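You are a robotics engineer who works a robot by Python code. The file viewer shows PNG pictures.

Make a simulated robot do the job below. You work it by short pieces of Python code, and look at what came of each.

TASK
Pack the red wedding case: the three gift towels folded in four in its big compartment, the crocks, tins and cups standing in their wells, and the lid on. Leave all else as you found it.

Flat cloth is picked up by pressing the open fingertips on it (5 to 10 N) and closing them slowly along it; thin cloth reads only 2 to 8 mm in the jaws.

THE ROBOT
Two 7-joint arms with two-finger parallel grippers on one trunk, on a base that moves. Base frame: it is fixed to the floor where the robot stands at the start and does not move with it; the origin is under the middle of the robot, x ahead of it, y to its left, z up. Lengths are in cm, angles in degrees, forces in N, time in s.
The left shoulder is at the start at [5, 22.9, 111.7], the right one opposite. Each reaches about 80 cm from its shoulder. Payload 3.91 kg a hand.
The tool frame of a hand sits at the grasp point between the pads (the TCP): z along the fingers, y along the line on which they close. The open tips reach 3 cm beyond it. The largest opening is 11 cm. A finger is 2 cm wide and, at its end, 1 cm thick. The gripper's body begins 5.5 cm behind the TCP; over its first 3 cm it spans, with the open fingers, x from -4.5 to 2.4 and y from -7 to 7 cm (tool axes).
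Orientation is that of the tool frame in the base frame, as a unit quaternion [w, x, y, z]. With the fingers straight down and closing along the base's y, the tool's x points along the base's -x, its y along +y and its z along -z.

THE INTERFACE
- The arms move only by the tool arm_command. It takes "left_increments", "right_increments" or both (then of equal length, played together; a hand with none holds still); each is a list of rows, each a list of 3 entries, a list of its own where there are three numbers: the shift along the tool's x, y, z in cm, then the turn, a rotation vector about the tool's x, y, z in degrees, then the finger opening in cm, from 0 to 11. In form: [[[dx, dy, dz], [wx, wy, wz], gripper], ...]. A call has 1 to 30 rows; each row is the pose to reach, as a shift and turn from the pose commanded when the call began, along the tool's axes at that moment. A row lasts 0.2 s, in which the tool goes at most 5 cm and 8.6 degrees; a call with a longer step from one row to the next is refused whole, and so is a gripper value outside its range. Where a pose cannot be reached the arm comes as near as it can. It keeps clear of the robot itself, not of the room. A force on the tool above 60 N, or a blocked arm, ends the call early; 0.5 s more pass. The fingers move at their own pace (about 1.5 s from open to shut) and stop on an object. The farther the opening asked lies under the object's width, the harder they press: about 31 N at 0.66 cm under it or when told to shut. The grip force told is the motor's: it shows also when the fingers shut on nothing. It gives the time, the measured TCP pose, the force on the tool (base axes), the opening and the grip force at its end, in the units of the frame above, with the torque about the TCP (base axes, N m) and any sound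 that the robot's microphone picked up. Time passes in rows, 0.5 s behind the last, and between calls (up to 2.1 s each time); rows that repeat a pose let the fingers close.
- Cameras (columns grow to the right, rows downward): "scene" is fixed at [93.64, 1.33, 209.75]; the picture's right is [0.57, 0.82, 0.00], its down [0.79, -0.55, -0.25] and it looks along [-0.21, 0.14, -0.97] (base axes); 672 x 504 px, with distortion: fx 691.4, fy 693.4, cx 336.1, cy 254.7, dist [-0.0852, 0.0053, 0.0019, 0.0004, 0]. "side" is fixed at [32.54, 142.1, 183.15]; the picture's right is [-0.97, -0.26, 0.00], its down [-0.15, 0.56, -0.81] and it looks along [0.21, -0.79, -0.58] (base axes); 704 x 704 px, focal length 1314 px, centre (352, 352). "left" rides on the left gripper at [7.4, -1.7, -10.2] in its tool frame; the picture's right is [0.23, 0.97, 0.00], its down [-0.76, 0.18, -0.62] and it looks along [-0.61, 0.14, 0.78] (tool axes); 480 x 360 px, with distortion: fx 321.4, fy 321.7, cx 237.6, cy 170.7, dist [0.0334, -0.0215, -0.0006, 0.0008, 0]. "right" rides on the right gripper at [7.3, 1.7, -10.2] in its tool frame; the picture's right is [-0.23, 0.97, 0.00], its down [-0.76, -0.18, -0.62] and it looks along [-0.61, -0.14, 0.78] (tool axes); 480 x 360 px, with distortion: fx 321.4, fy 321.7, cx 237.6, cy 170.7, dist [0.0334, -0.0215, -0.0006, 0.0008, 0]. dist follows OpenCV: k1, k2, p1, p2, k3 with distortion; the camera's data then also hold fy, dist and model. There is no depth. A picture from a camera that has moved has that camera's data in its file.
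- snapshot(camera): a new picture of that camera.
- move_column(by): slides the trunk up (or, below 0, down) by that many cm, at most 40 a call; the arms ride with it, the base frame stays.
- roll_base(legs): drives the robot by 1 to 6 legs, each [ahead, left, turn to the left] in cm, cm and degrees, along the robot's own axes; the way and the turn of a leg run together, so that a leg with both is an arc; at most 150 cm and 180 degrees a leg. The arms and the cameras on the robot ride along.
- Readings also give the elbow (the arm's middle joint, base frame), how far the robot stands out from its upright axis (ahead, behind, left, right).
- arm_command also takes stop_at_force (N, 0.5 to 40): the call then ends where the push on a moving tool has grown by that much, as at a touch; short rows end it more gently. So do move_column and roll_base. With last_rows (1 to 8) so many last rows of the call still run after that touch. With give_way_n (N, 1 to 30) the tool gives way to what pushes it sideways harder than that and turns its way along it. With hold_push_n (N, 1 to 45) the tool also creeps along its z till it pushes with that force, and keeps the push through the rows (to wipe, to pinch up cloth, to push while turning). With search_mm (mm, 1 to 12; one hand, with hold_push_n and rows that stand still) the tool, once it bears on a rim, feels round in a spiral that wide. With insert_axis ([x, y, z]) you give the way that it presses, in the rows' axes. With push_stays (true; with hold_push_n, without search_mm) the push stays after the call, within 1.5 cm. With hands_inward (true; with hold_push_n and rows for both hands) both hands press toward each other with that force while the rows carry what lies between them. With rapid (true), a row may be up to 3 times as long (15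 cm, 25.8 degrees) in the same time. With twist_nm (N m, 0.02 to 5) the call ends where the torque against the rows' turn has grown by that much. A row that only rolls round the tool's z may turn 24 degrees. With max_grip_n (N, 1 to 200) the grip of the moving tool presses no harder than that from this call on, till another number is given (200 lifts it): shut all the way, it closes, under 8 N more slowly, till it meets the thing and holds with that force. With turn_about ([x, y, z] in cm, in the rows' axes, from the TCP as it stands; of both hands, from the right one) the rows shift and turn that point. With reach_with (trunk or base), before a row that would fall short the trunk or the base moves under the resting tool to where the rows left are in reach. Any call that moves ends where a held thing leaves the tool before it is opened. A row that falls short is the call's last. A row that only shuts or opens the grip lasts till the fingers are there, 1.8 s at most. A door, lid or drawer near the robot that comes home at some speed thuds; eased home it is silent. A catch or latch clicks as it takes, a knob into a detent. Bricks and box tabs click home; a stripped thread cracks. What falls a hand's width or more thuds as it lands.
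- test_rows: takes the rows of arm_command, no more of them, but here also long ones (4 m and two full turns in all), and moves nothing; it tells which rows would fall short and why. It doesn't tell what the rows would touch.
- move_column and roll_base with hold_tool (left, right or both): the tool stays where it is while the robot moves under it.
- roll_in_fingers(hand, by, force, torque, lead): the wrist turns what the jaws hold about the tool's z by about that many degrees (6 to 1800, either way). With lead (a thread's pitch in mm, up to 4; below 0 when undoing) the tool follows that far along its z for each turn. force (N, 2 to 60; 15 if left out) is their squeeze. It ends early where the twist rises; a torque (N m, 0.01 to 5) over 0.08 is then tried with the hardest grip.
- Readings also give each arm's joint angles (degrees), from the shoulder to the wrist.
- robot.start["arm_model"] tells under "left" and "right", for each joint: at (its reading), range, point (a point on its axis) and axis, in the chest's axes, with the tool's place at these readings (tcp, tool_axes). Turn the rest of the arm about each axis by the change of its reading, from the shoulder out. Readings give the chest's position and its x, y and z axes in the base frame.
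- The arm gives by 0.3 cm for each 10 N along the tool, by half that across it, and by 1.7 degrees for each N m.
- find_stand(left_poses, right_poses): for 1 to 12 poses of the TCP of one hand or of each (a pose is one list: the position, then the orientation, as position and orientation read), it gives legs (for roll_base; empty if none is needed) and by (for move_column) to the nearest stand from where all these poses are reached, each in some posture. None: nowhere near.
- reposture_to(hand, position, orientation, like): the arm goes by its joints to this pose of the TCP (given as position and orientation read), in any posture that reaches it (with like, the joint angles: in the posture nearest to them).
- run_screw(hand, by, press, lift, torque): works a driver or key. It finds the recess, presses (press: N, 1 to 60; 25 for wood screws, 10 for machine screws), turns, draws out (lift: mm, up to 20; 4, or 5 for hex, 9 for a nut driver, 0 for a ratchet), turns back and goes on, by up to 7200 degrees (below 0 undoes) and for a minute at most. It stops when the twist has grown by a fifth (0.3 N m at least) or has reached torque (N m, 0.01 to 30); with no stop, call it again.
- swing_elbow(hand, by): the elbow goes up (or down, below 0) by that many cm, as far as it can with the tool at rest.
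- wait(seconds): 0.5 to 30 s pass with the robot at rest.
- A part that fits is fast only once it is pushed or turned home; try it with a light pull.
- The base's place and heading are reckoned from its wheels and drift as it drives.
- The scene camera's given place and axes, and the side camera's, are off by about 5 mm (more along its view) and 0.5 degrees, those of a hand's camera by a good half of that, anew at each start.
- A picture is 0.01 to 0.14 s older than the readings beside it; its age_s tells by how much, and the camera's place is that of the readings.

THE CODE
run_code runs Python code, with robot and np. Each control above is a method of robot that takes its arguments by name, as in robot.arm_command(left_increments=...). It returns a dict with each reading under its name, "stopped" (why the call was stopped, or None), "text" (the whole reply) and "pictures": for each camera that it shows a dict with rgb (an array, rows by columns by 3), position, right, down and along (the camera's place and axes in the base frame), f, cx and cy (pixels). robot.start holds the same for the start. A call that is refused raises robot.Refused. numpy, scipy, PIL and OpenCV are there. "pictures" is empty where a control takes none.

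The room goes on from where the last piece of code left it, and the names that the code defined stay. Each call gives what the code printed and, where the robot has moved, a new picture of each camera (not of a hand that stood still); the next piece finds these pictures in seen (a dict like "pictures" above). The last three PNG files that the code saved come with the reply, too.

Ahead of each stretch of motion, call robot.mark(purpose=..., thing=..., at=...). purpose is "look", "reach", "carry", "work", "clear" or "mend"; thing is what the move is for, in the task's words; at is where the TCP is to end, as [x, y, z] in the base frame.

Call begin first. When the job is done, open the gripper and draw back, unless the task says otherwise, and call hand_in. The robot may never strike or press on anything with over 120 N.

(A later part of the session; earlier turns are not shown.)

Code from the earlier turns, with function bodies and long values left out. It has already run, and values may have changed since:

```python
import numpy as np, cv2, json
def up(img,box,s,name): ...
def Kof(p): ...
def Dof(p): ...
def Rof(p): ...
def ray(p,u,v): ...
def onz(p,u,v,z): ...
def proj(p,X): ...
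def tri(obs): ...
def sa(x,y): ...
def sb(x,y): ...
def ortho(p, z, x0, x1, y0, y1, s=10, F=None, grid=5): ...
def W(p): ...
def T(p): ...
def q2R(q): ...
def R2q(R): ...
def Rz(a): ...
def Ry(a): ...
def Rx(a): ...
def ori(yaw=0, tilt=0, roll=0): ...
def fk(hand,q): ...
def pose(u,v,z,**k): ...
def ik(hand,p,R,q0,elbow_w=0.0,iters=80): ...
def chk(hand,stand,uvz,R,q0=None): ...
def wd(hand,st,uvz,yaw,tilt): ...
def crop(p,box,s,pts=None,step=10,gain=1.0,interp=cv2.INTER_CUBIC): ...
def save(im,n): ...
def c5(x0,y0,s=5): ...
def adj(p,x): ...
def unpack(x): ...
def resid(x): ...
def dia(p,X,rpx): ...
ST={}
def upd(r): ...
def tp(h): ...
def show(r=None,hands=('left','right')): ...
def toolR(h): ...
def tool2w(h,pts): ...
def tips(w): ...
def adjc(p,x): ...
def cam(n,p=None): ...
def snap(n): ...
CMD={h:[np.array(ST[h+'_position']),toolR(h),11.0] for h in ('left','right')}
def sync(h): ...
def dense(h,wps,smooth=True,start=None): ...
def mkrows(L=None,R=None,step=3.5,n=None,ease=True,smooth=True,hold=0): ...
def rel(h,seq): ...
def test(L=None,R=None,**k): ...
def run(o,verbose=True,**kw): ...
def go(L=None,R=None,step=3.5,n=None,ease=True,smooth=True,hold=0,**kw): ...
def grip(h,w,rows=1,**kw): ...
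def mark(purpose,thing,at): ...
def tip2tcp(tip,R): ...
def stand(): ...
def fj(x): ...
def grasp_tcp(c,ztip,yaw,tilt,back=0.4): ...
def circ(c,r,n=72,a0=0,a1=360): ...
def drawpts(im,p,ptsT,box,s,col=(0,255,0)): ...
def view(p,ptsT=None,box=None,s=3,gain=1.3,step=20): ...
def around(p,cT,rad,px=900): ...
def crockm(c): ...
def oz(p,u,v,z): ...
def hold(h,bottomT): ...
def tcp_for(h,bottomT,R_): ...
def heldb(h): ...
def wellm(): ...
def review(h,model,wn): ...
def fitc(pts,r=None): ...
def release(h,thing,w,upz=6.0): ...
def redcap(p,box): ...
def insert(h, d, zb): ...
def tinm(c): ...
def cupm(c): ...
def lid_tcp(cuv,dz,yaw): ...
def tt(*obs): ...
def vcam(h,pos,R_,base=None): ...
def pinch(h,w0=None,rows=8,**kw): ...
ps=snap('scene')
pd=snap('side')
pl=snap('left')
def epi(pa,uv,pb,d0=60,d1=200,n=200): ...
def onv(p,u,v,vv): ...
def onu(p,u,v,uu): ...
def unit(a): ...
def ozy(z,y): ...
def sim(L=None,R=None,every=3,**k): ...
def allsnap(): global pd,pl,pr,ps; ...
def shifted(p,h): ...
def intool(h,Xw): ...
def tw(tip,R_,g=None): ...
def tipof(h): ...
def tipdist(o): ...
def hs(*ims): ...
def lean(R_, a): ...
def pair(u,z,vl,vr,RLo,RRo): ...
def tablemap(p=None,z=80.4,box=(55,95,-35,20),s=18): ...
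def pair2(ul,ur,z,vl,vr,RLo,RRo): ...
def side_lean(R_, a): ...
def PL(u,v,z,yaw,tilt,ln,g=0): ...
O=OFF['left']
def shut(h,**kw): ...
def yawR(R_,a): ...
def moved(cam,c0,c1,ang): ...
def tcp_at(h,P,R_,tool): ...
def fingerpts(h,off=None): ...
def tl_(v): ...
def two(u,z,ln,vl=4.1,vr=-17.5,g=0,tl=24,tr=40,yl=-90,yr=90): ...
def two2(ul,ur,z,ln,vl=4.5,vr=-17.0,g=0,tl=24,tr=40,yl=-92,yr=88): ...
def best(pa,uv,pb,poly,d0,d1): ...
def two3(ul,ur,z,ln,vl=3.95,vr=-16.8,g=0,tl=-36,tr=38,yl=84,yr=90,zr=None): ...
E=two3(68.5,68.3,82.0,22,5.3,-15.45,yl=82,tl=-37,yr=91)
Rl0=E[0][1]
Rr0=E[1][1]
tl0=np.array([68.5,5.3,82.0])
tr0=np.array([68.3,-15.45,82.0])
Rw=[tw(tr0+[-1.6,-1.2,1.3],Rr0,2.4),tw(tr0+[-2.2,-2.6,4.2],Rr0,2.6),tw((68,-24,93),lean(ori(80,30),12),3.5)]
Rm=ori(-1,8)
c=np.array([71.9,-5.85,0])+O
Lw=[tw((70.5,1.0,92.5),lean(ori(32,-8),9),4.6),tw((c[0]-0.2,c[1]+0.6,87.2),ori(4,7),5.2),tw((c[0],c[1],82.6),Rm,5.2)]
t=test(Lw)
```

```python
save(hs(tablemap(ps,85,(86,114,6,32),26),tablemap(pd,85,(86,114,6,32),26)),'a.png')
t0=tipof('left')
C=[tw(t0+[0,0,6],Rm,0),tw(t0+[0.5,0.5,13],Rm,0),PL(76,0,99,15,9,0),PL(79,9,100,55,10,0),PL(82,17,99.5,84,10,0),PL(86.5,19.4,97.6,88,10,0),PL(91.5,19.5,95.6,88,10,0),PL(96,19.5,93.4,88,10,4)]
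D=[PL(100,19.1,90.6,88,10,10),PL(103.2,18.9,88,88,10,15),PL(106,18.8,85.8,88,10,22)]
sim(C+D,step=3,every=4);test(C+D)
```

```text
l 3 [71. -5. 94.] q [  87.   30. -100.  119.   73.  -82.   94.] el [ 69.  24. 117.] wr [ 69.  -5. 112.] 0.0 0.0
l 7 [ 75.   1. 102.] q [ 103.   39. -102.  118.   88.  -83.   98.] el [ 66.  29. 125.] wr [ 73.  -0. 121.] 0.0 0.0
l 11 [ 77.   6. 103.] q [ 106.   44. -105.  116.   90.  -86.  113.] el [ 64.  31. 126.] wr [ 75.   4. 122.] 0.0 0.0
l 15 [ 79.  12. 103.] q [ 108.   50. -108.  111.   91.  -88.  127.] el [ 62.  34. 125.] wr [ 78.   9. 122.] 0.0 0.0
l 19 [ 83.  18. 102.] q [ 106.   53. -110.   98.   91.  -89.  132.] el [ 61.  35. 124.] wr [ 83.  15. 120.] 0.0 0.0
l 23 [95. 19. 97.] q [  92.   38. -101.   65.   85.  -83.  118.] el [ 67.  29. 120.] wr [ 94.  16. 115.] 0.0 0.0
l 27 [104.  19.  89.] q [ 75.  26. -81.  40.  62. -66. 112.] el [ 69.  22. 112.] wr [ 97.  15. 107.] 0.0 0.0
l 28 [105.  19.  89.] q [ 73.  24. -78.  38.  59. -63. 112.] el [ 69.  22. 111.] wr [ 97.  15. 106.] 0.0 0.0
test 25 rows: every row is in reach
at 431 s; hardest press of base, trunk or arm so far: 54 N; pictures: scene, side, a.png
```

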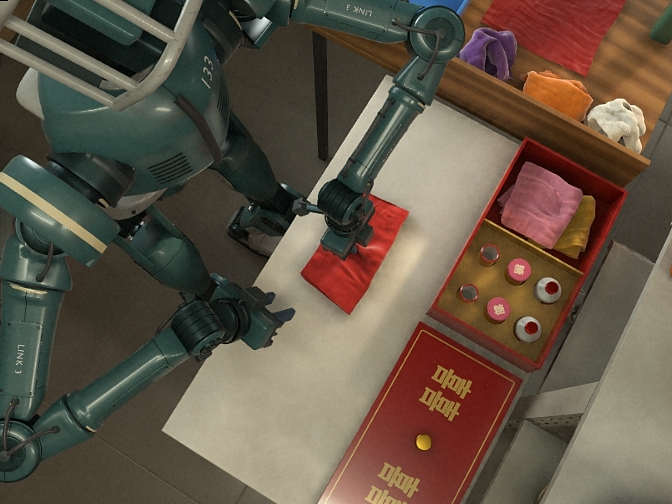

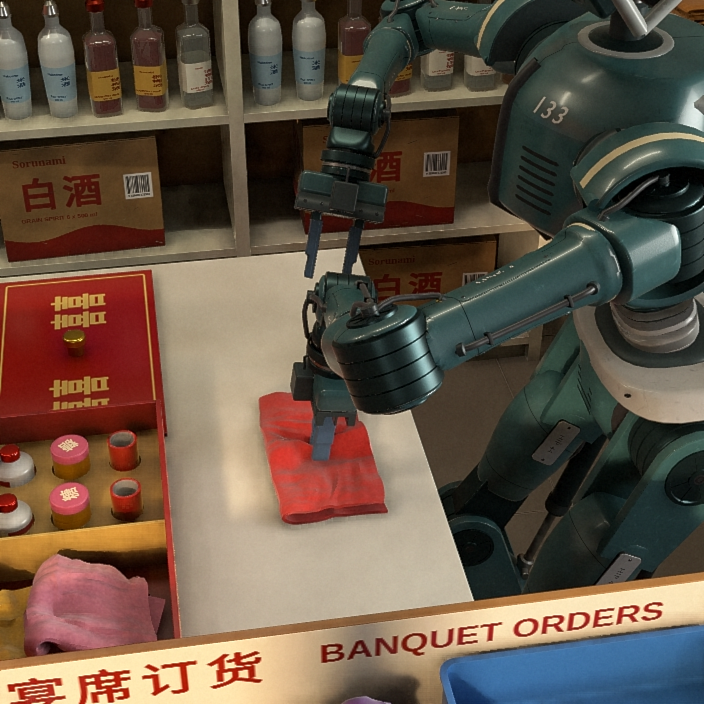

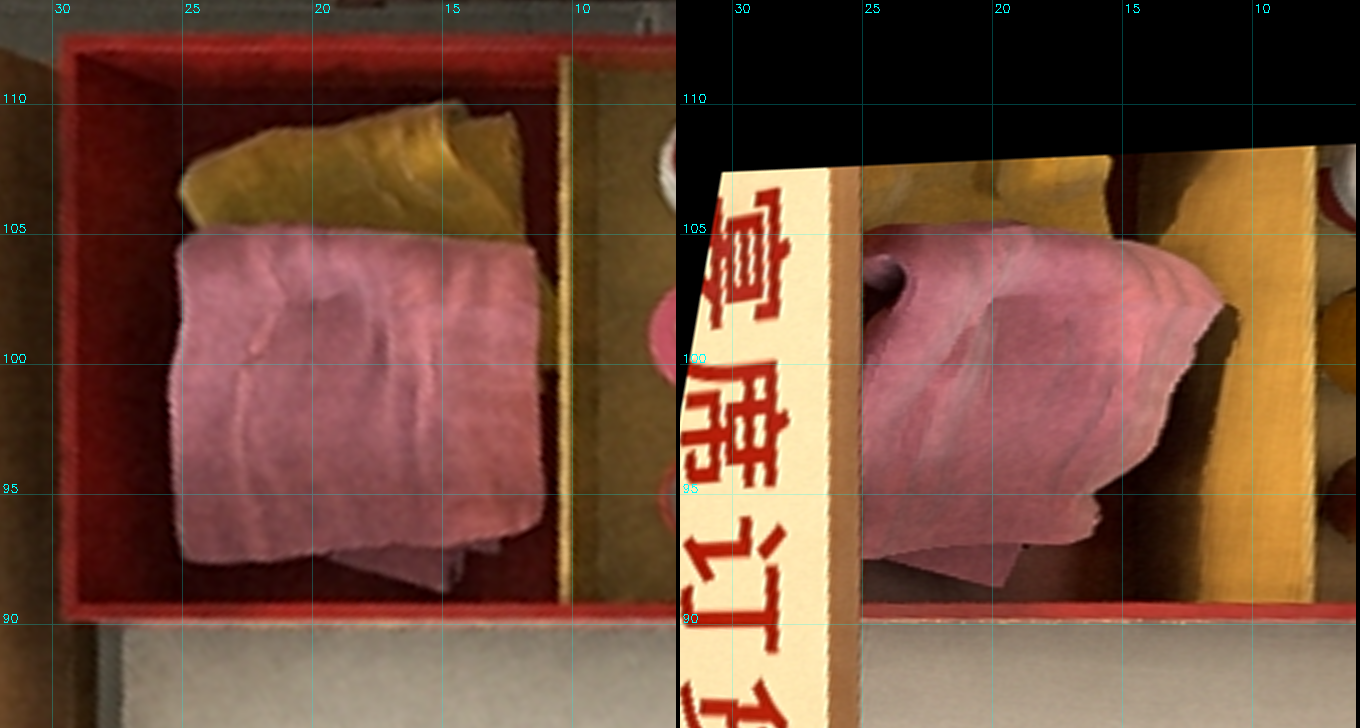

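```python
mark('carry','red towel',D[-1][0])
r=go(C,step=2.8)
allsnap()
save(hs(crop(ps,(440,130,630,290),4.5,gain=1.3),crop(pd,(0,440,260,680),3.4,gain=1.3)),'a.png')
```

```text
left T [95.63 19.2  95.95] F [-0.15  0.4  -0.4 ] w 0.75 gf 22.2 q [  92.   36. -105.   61.   87.  -81.  117.] elb [ 67.  27. 120.]
t 436.9 chest [ 34.08 -10.48 119.46] base [35.13, 4.66, 21.6]
  | left joints allow a turn about the tool's z of: [280.0, -50.0] | hardest press of base, trunk or arm so far: 54 N
at 437 s; hardest press of base, trunk or arm so far: 54 N; pictures: scene, left, side, a.png
```

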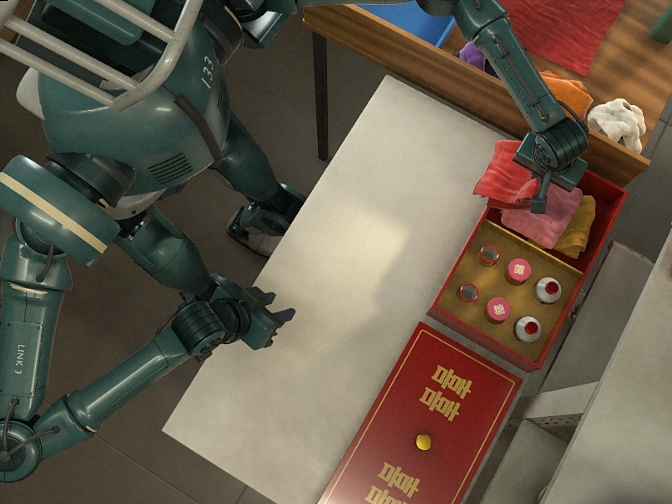

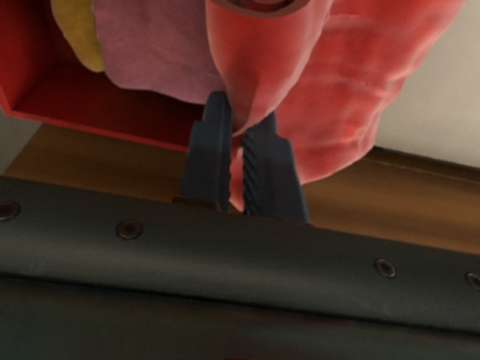

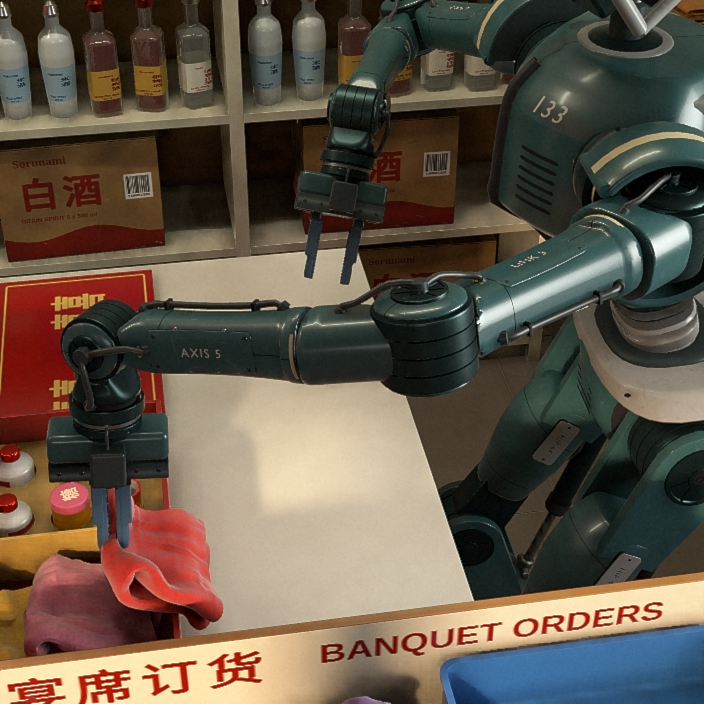

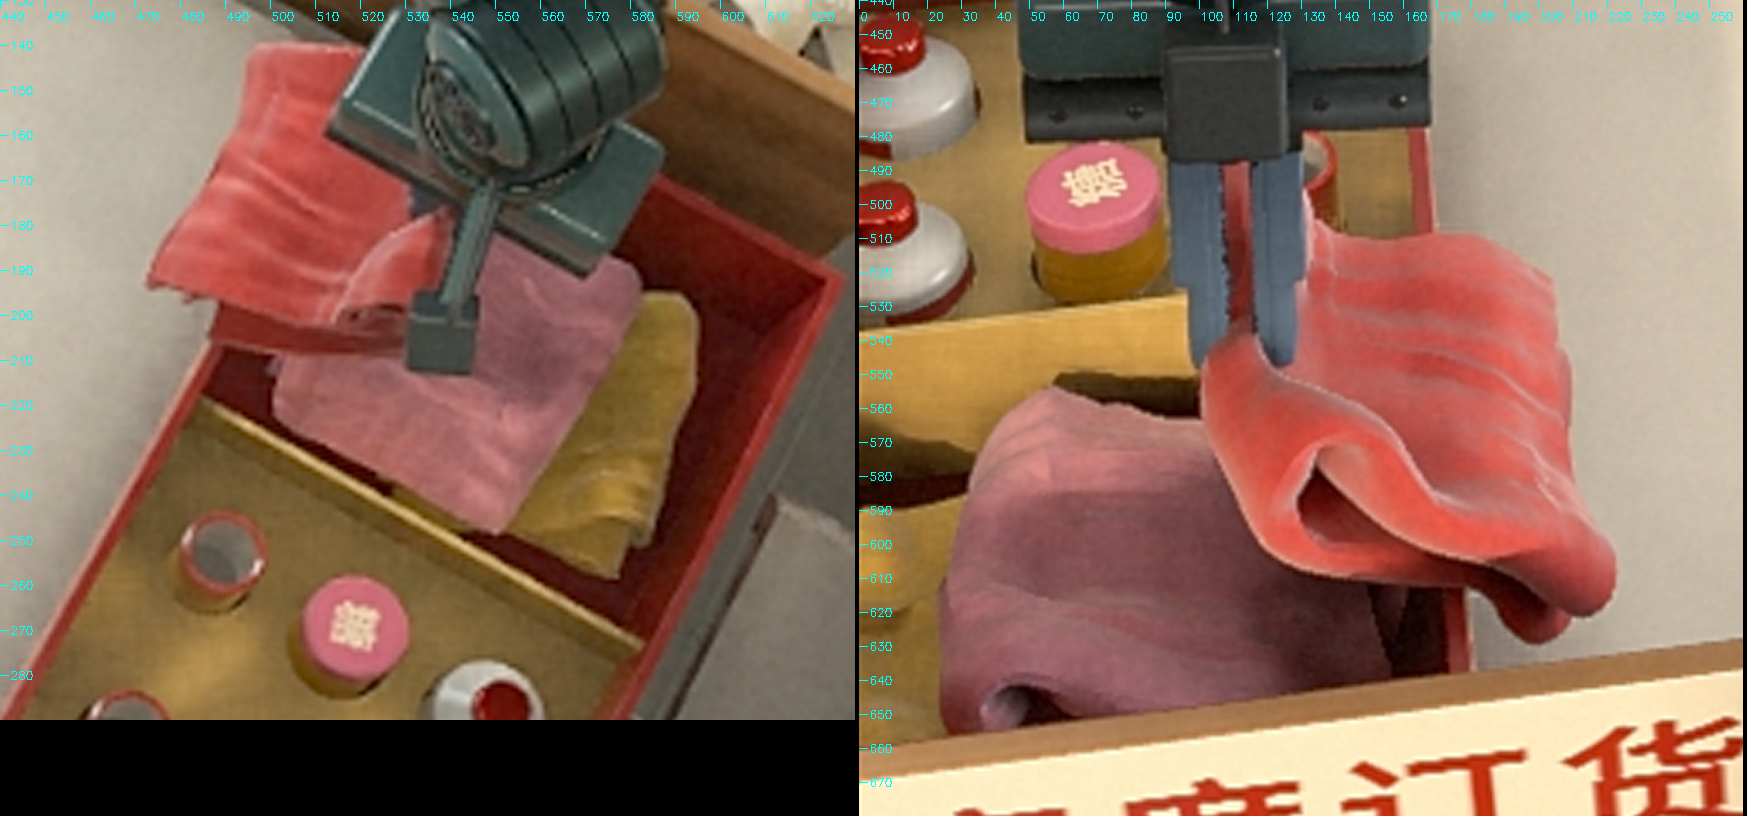

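```python
print(tt((ps,495,141),(pd,220,612)))
print(tt((ps,473,193),(pd,203,523)))
print(oz(ps,488,206,88.2),oz(ps,528,209,91),oz(ps,510,202,90))
print(tt((ps,512,200),(pd,135,508)))
print(oz(pd,160,610,88.5),oz(pd,125,605,90.5))
save(hs(tablemap(ps,89,(82,114,6,32),24),tablemap(pd,89,(82,114,6,32),24)),'a.png')
```

```text
(array([85.77, 24.41, 87.14]), [0.32, 0.32])
(array([86.71, 12.43, 88.13]), [0.05, 0.05])
[90.25 11.58 88.2 ] [96.71 13.71 91.  ] [93.33 13.63 90.  ]
(array([93.43, 13.28, 92.05]), [0.09, 0.09])
[91.86 24.45 88.5 ] [95.06 25.16 90.5 ]
at 437 s; hardest press of base, trunk or arm so far: 54 N; pictures: a.png
```

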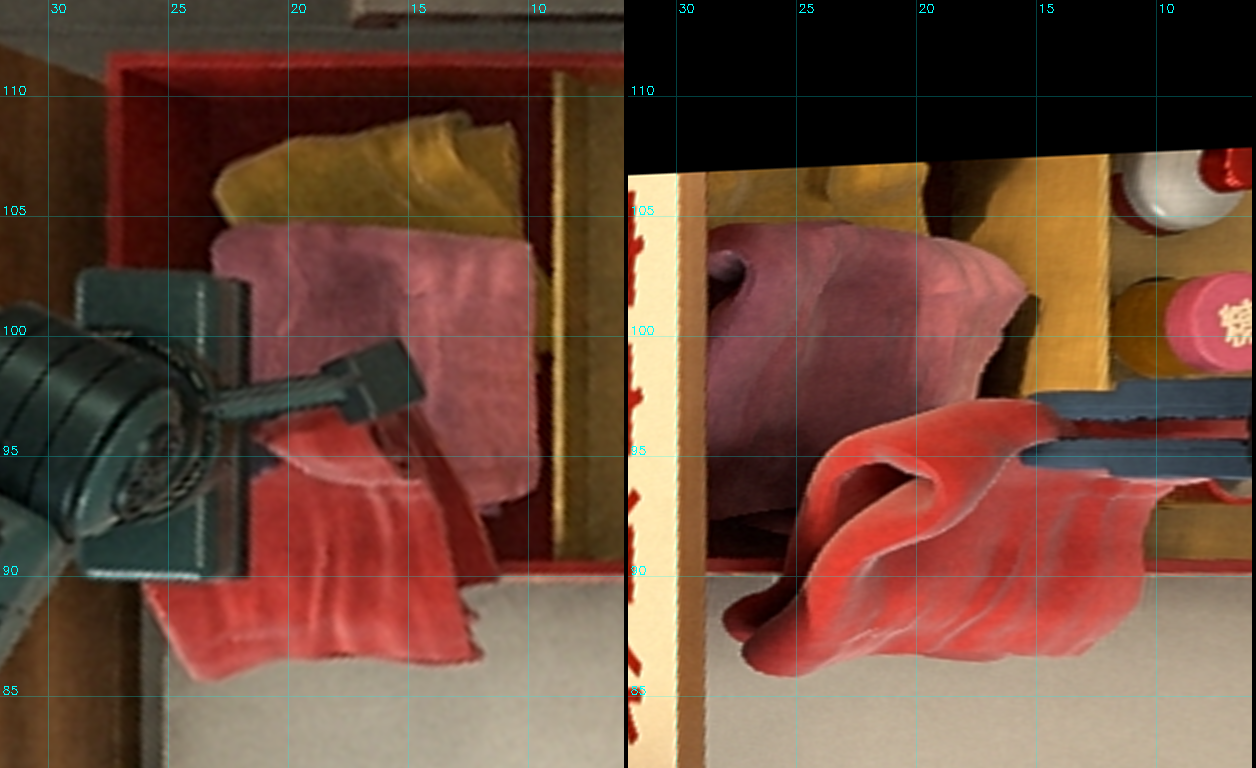

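```python
D=[PL(100,19.5,91.0,88,10,10),PL(103.3,19.4,88.6,88,10,15),PL(106,19.3,86.0,88,10,22)]
t=test(D)
if 'every row is in reach' in t['text']:
    r=go(D,step=1.8)
    allsnap()
    save(hs(crop(ps,(460,130,650,290),4.5,gain=1.3),crop(pd,(0,440,260,680),3.4,gain=1.3)),'a.png')
```

```text
test 5 rows: every row is in reach
left T [104.55  18.96  88.38] F [-1.12  1.17  1.5 ] w 0.73 gf 21.4 q [  80.   24. -102.   37.   78.  -56.  114.] elb [ 69.  22. 114.]
t 439.4 chest [ 34.06 -10.48 119.46] base [35.13, 4.66, 21.6]
  | left joints allow a turn about the tool's z of: [280.0, -60.0] | hardest press of base, trunk or arm so far: 54 N
at 440 s; hardest press of base, trunk or arm so far: 54 N; pictures: scene, left, side, a.png
```

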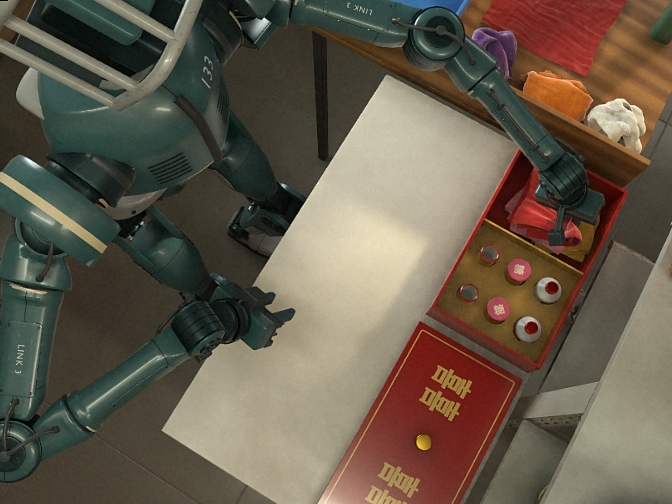

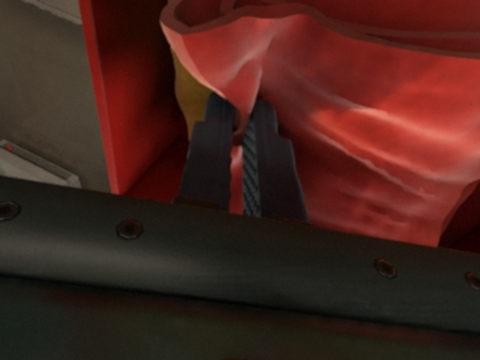

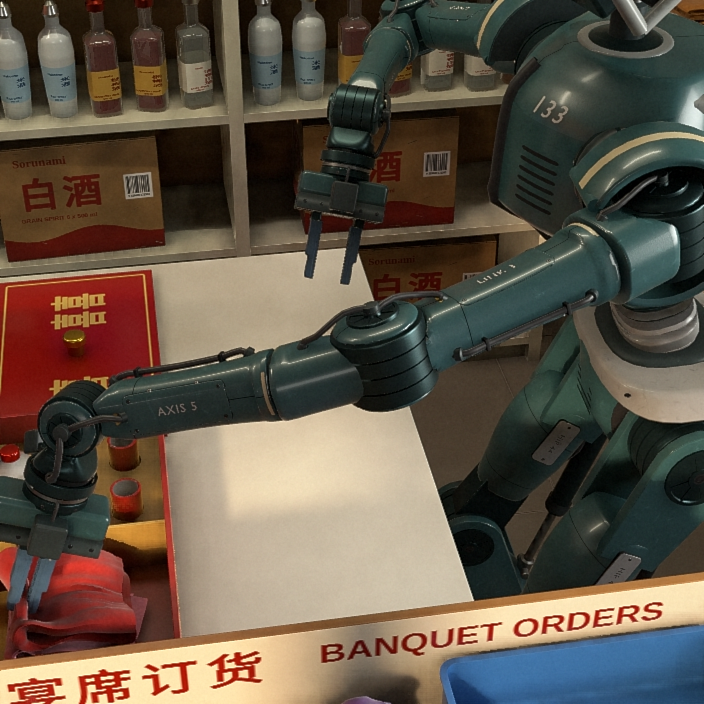

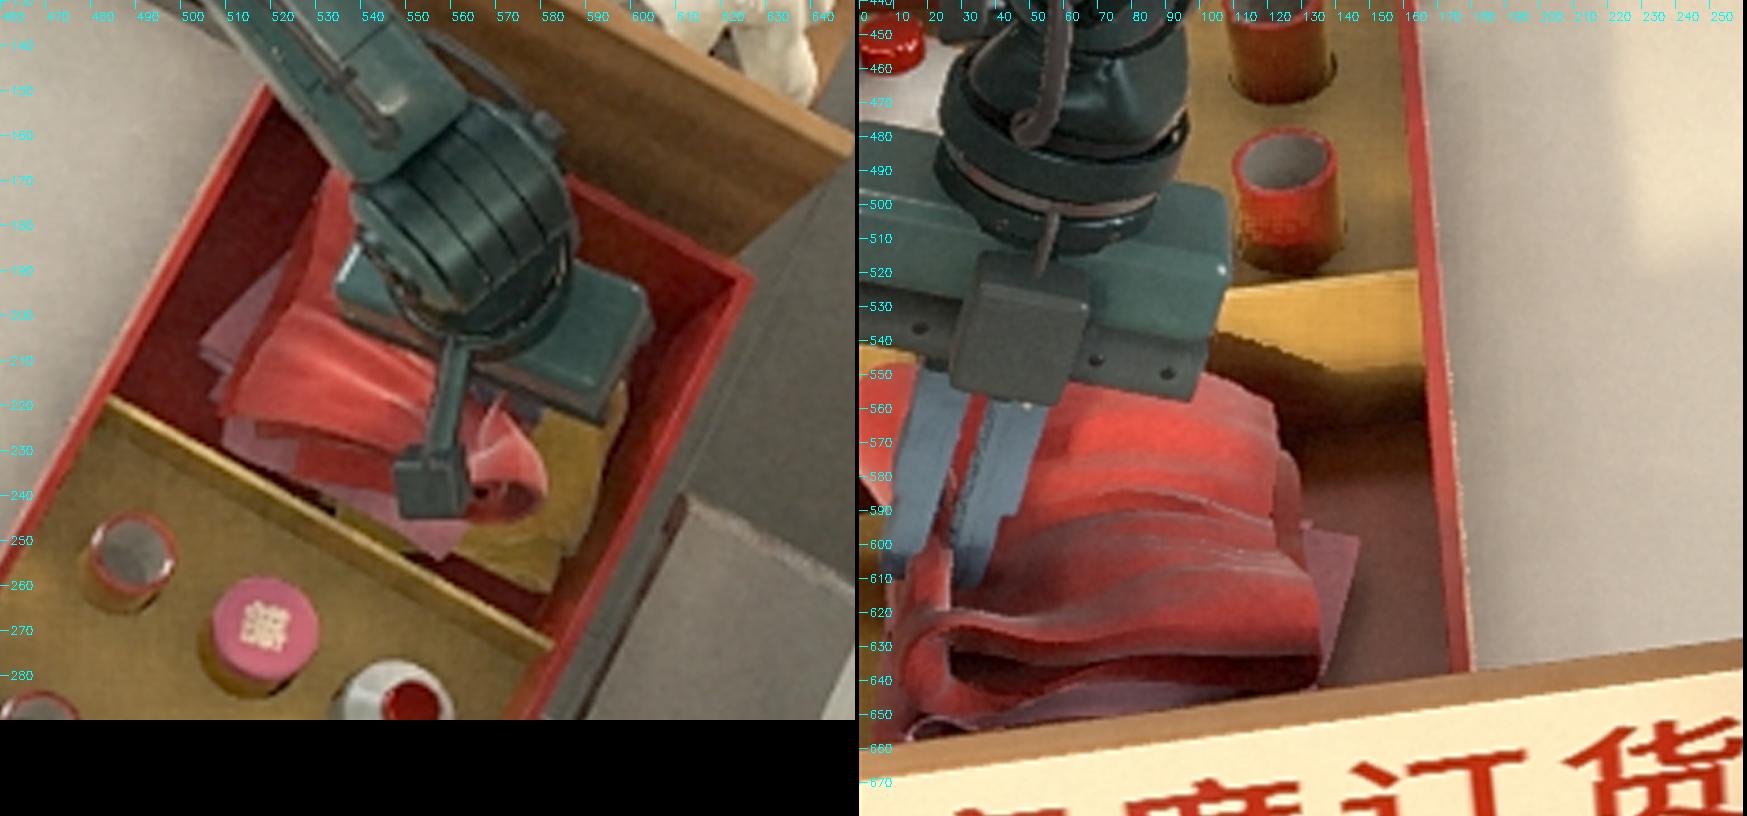

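```python
Rq=CMD['left'][1];t0=tipof('left');ey=T(Rq[:,1]);print(t0,ey)
mark('clear','red towel',np.array([100,17,100]))
r=go([tw(t0-ey*1.0,Rq,2.8)],n=4,ease=False,verbose=False)
Lw=[tw(t0-ey*1.0+[1.3,0,2.2],Rq,2.8),tw(t0-ey*1.0+[0.8,-0.3,6.5],Rq,2.8),tw((99,14,97),lean(ori(70,12),16),3.5),tw((89,6,100),lean(ori(45,14),8),5)]
t=test(Lw)
if 'every row is in reach' in t['text']:
    r=go(Lw,step=2.8)
    allsnap()
    save(hs(crop(ps,(460,130,650,290),4.5,gain=1.3),crop(pd,(0,440,260,680),3.4,gain=1.3)),'a.png')
```

```text
[105.66  19.47  85.64] [-0.93  0.03 -0.37]
test 10 rows: every row is in reach
left T [ 88.2    5.31 102.42] F [-0.19  0.31 -0.6 ] w 4.84 gf 0.1 q [ 104.   35. -108.   97.   80.  -81.  111.] elb [ 67.  27. 125.]
t 443.8 chest [ 34.08 -10.48 119.41] base [35.13, 4.66, 21.6]
  | left joints allow a turn about the tool's z of: [280.0, -60.0] | hardest press of base, trunk or arm so far: 54 N
at 444 s; hardest press of base, trunk or arm so far: 54 N; pictures: scene, left, side, a.png
```

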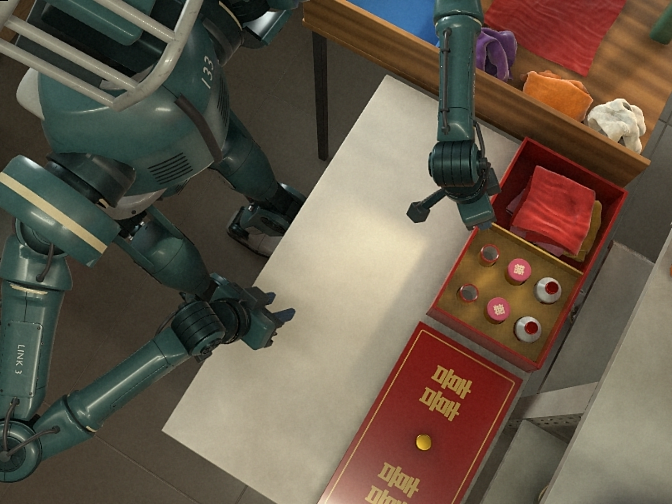

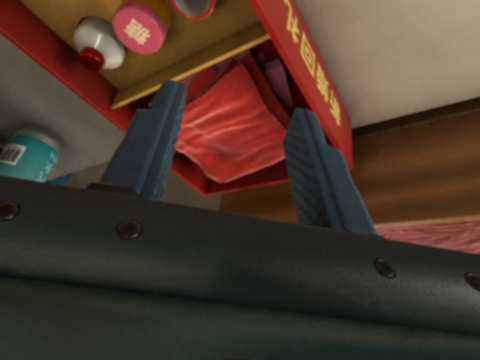

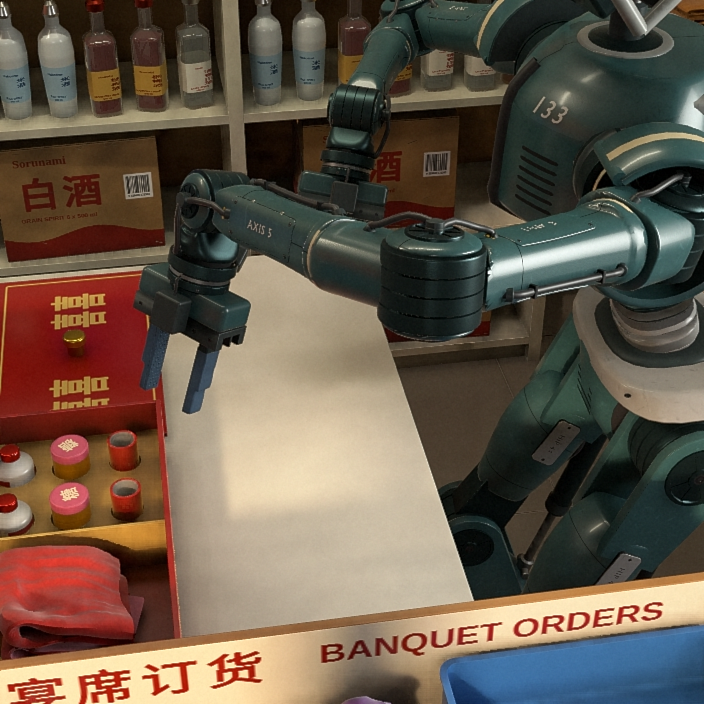

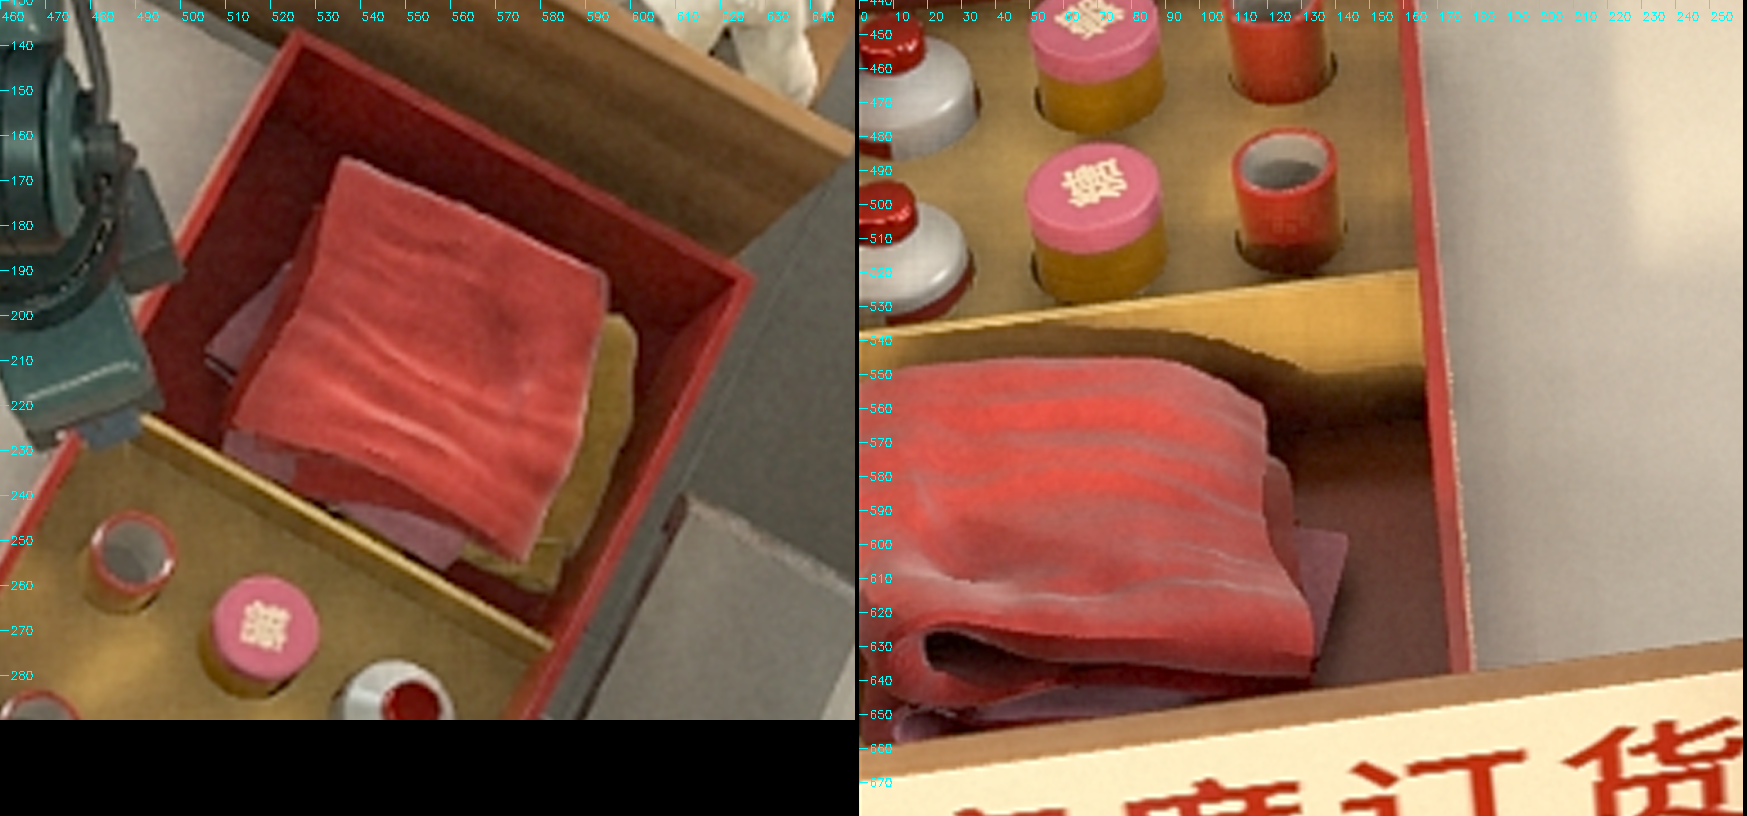

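```python
for a in ((545,237),(560,245),(530,231)):
    b=min(((tt((ps,*a),(pd,x,546 if x<95 else 550))[1][0],x) for x in range(0,110,2)))
    print(a,b,tt((ps,*a),(pd,b[1],546 if b[1]<95 else 550)))
for a in ((590,190),(570,181),(550,171)):
    b=min(((tt((ps,*a),(pd,x,622+x*0.08))[1][0],x) for x in range(0,130,2)))
    print(a,b,tt((ps,*a),(pd,b[1],622+b[1]*0.08)))
save(hs(tablemap(ps,87.9,(86,116,-14,32),22)),'a.png')
save(hs(tablemap(ps,81.15,(86,116,-54,-8),22)),'b.png')
```

```text
(545, 237) (0.04, 54) (array([102.3 ,  12.16,  87.08]), [0.04, 0.04])
(560, 245) (0.02, 24) (array([105.33,  12.06,  87.48]), [0.02, 0.02])
(530, 231) (0.03, 84) (array([99.35, 12.  , 86.45]), [0.03, 0.03])
(590, 190) (0.02, 18) (array([105.39,  24.12,  88.74]), [0.02, 0.02])
(570, 181) (0.02, 60) (array([101.51,  24.28,  87.73]), [0.02, 0.02])
(550, 171) (0.02, 104) (array([97.41, 24.58, 86.8 ]), [0.02, 0.02])
at 444 s; hardest press of base, trunk or arm so far: 54 N; pictures: a.png, b.png
```

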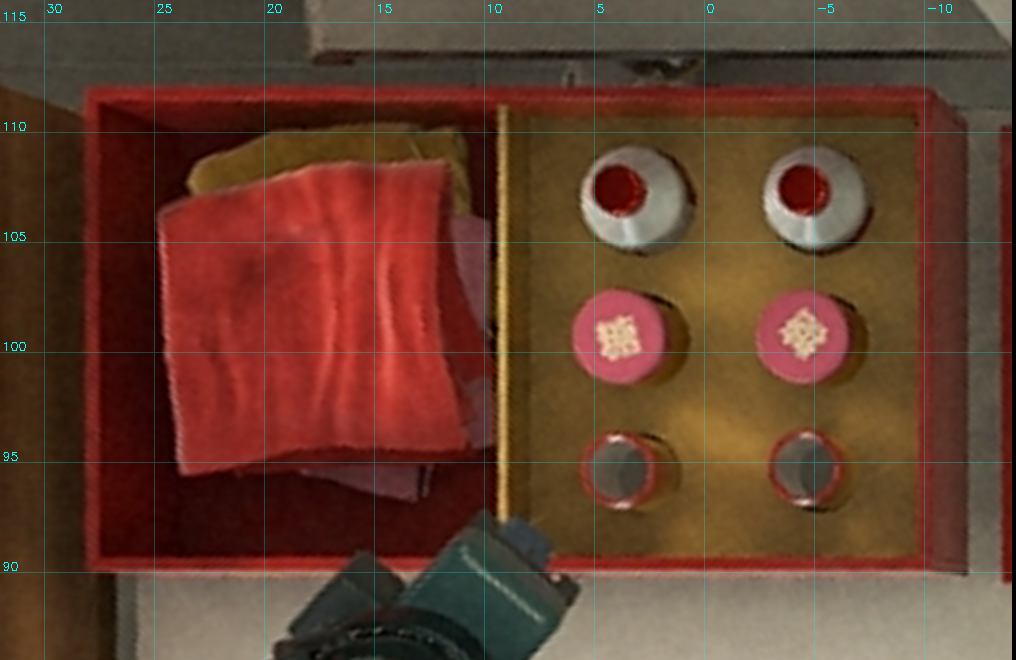

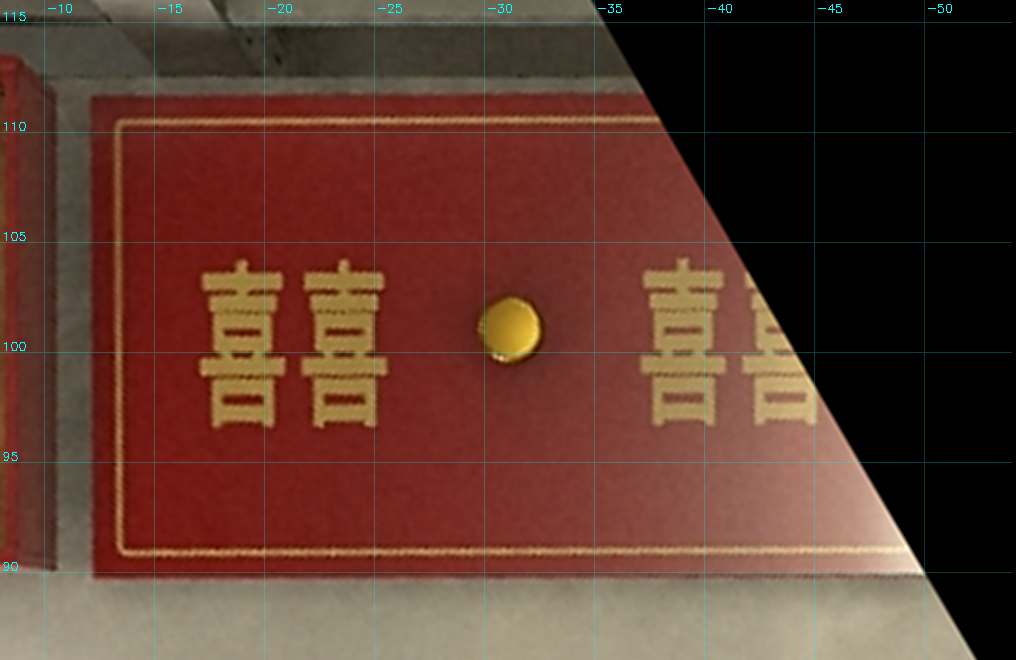

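```python
print(oz(pd,533,360,0),oz(pd,400,365,0),ST['stands out'],ST['trunk travel left (down, up)'],stand())
save(hs(crop(pd,(300,0,704,420),2.2,gain=1.5,step=50)),'a.png')
st=stand()
for dv in (-14,-17,-20):
  for dz in (0,-8):
    s2=(st[0],st[1]+dv,st[2],st[3]+dz)
    for yaw,tilt in ((0,18),(-10,22),(-15,25),(0,25)):
        out=[]
        for cuv,z in (((100.7,-31.35),81.85),((100.7,-31.35),93),((101.05,8.95),93),((101.05,8.95),89.2)):
            P,R_=grasp_tcp(cuv,z,yaw,tilt,0.45);out.append(round(wd('left',s2,P,yaw,tilt)[0],1))
        print(dv,dz,yaw,tilt,out)
```

```text
[   3.22 -126.49    0.  ] [  34.81 -129.87    0.  ] [57.0, 30.0, 46.0, 57.0] [-41.4, 8.9] (np.float64(34.07803155693359), np.float64(-10.476028121604022), np.float64(-2.7177365696660805), np.float64(119.41))
-14 0 0 18 [np.float64(63.9), np.float64(62.0), np.float64(55.9), np.float64(56.4)]
-14 0 -10 22 [np.float64(62.3), np.float64(60.2), np.float64(54.9), np.float64(55.5)]
-14 0 -15 25 [np.float64(61.3), np.float64(59.0), np.float64(54.3), np.float64(54.9)]
-14 0 0 25 [np.float64(62.1), np.float64(59.9), np.float64(53.5), np.float64(54.1)]
-14 -8 0 18 [np.float64(62.3), np.float64(61.8), np.float64(55.7), np.float64(55.6)]
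-14 -8 -10 22 [np.float64(60.6), np.float64(59.9), np.float64(54.6), np.float64(54.6)]
-14 -8 -15 25 [np.float64(59.5), np.float64(58.7), np.float64(54.0), np.float64(54.0)]
-14 -8 0 25 [np.float64(60.3), np.float64(59.5), np.float64(53.2), np.float64(53.2)]
-17 0 0 18 [np.float64(62.6), np.float64(60.6), np.float64(56.5), np.float64(57.0)]
-17 0 -10 22 [np.float64(61.0), np.float64(58.9), np.float64(55.7), np.float64(56.2)]
-17 0 -15 25 [np.float64(60.0), np.float64(57.7), np.float64(55.1), np.float64(55.7)]
-17 0 0 25 [np.float64(60.7), np.float64(58.5), np.float64(54.2), np.float64(54.8)]
-17 -8 0 18 [np.float64(60.9), np.float64(60.4), np.float64(56.3), np.float64(56.3)]
-17 -8 -10 22 [np.float64(59.3), np.float64(58.6), np.float64(55.4), np.float64(55.4)]
-17 -8 -15 25 [np.float64(58.2), np.float64(57.4), np.float64(54.8), np.float64(54.8)]
-17 -8 0 25 [np.float64(58.9), np.float64(58.1), np.float64(53.9), np.float64(53.9)]
-20 0 0 18 [np.float64(61.4), np.float64(59.3), np.float64(57.3), np.float64(57.8)]
-20 0 -10 22 [np.float64(59.8), np.float64(57.6), np.float64(56.5), np.float64(57.1)]
-20 0 -15 25 [np.float64(58.9), np.float64(56.5), np.float64(56.1), np.float64(56.7)]
-20 0 0 25 [np.float64(59.5), np.float64(57.2), np.float64(55.1), np.float64(55.6)]
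-20 -8 0 18 [np.float64(59.7), np.float64(59.1), np.float64(57.1), np.float64(57.1)]
-20 -8 -10 22 [np.float64(58.1), np.float64(57.4), np.float64(56.3), np.float64(56.3)]
-20 -8 -15 25 [np.float64(57.0), np.float64(56.2), np.float64(55.7), np.float64(55.8)]
-20 -8 0 25 [np.float64(57.6), np.float64(56.8), np.float64(54.7), np.float64(54.7)]
at 444 s; hardest press of base, trunk or arm so far: 54 N; pictures: a.png
```

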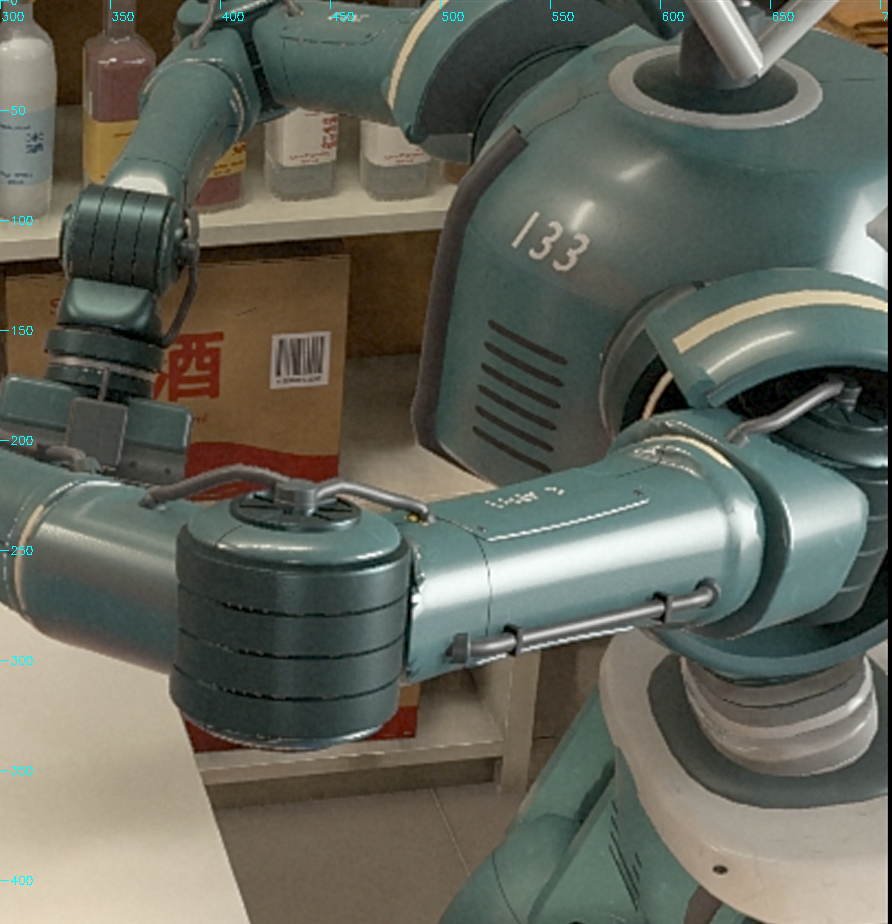

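```python
KN=np.array([100.7,-31.35])
mark('reach','lid',grasp_tcp(KN,81.95,-8,24,0.45)[0])
r=upd(robot.roll_base(legs=[[0.8,-22,0]]));sync('left');sync('right')
show(r,('left','right'));print(stand())
allsnap()
save(hs(drawpts(ps,fingerpts('left')) if False else crop(ps,(330,230,520,400),5,pts=proj(ps,W(fingerpts('left'))),gain=1.3),crop(pd,(60,170,300,380),4,pts=proj(pd,W(fingerpts('left'))),gain=1.3)),'a.png')
```

```text
left T [ 87.94 -17.21 102.42] F [ 0.03  0.54 -0.5 ] w 4.84 gf 0.2 q [ 104.   35. -107.   97.   80.  -81.  110.] elb [ 67.   5. 125.]
right T [ 66.79 -48.06  95.47] F [-0.73  0.33 -2.1 ] w 3.59 gf 0.1 q [  55.   66.  -72.  138. -114.   57.  165.] elb [ 48. -84. 112.]
t 446.5 chest [ 33.73 -32.94 119.39] base [44.34, -16.21, 21.6]
(np.float64(33.73188878929546), np.float64(-32.943270613383284), np.float64(-2.851799200932616), np.float64(119.39))
at 446 s; hardest press of base, trunk or arm so far: 54 N; pictures: scene, right, left, side, a.png
```

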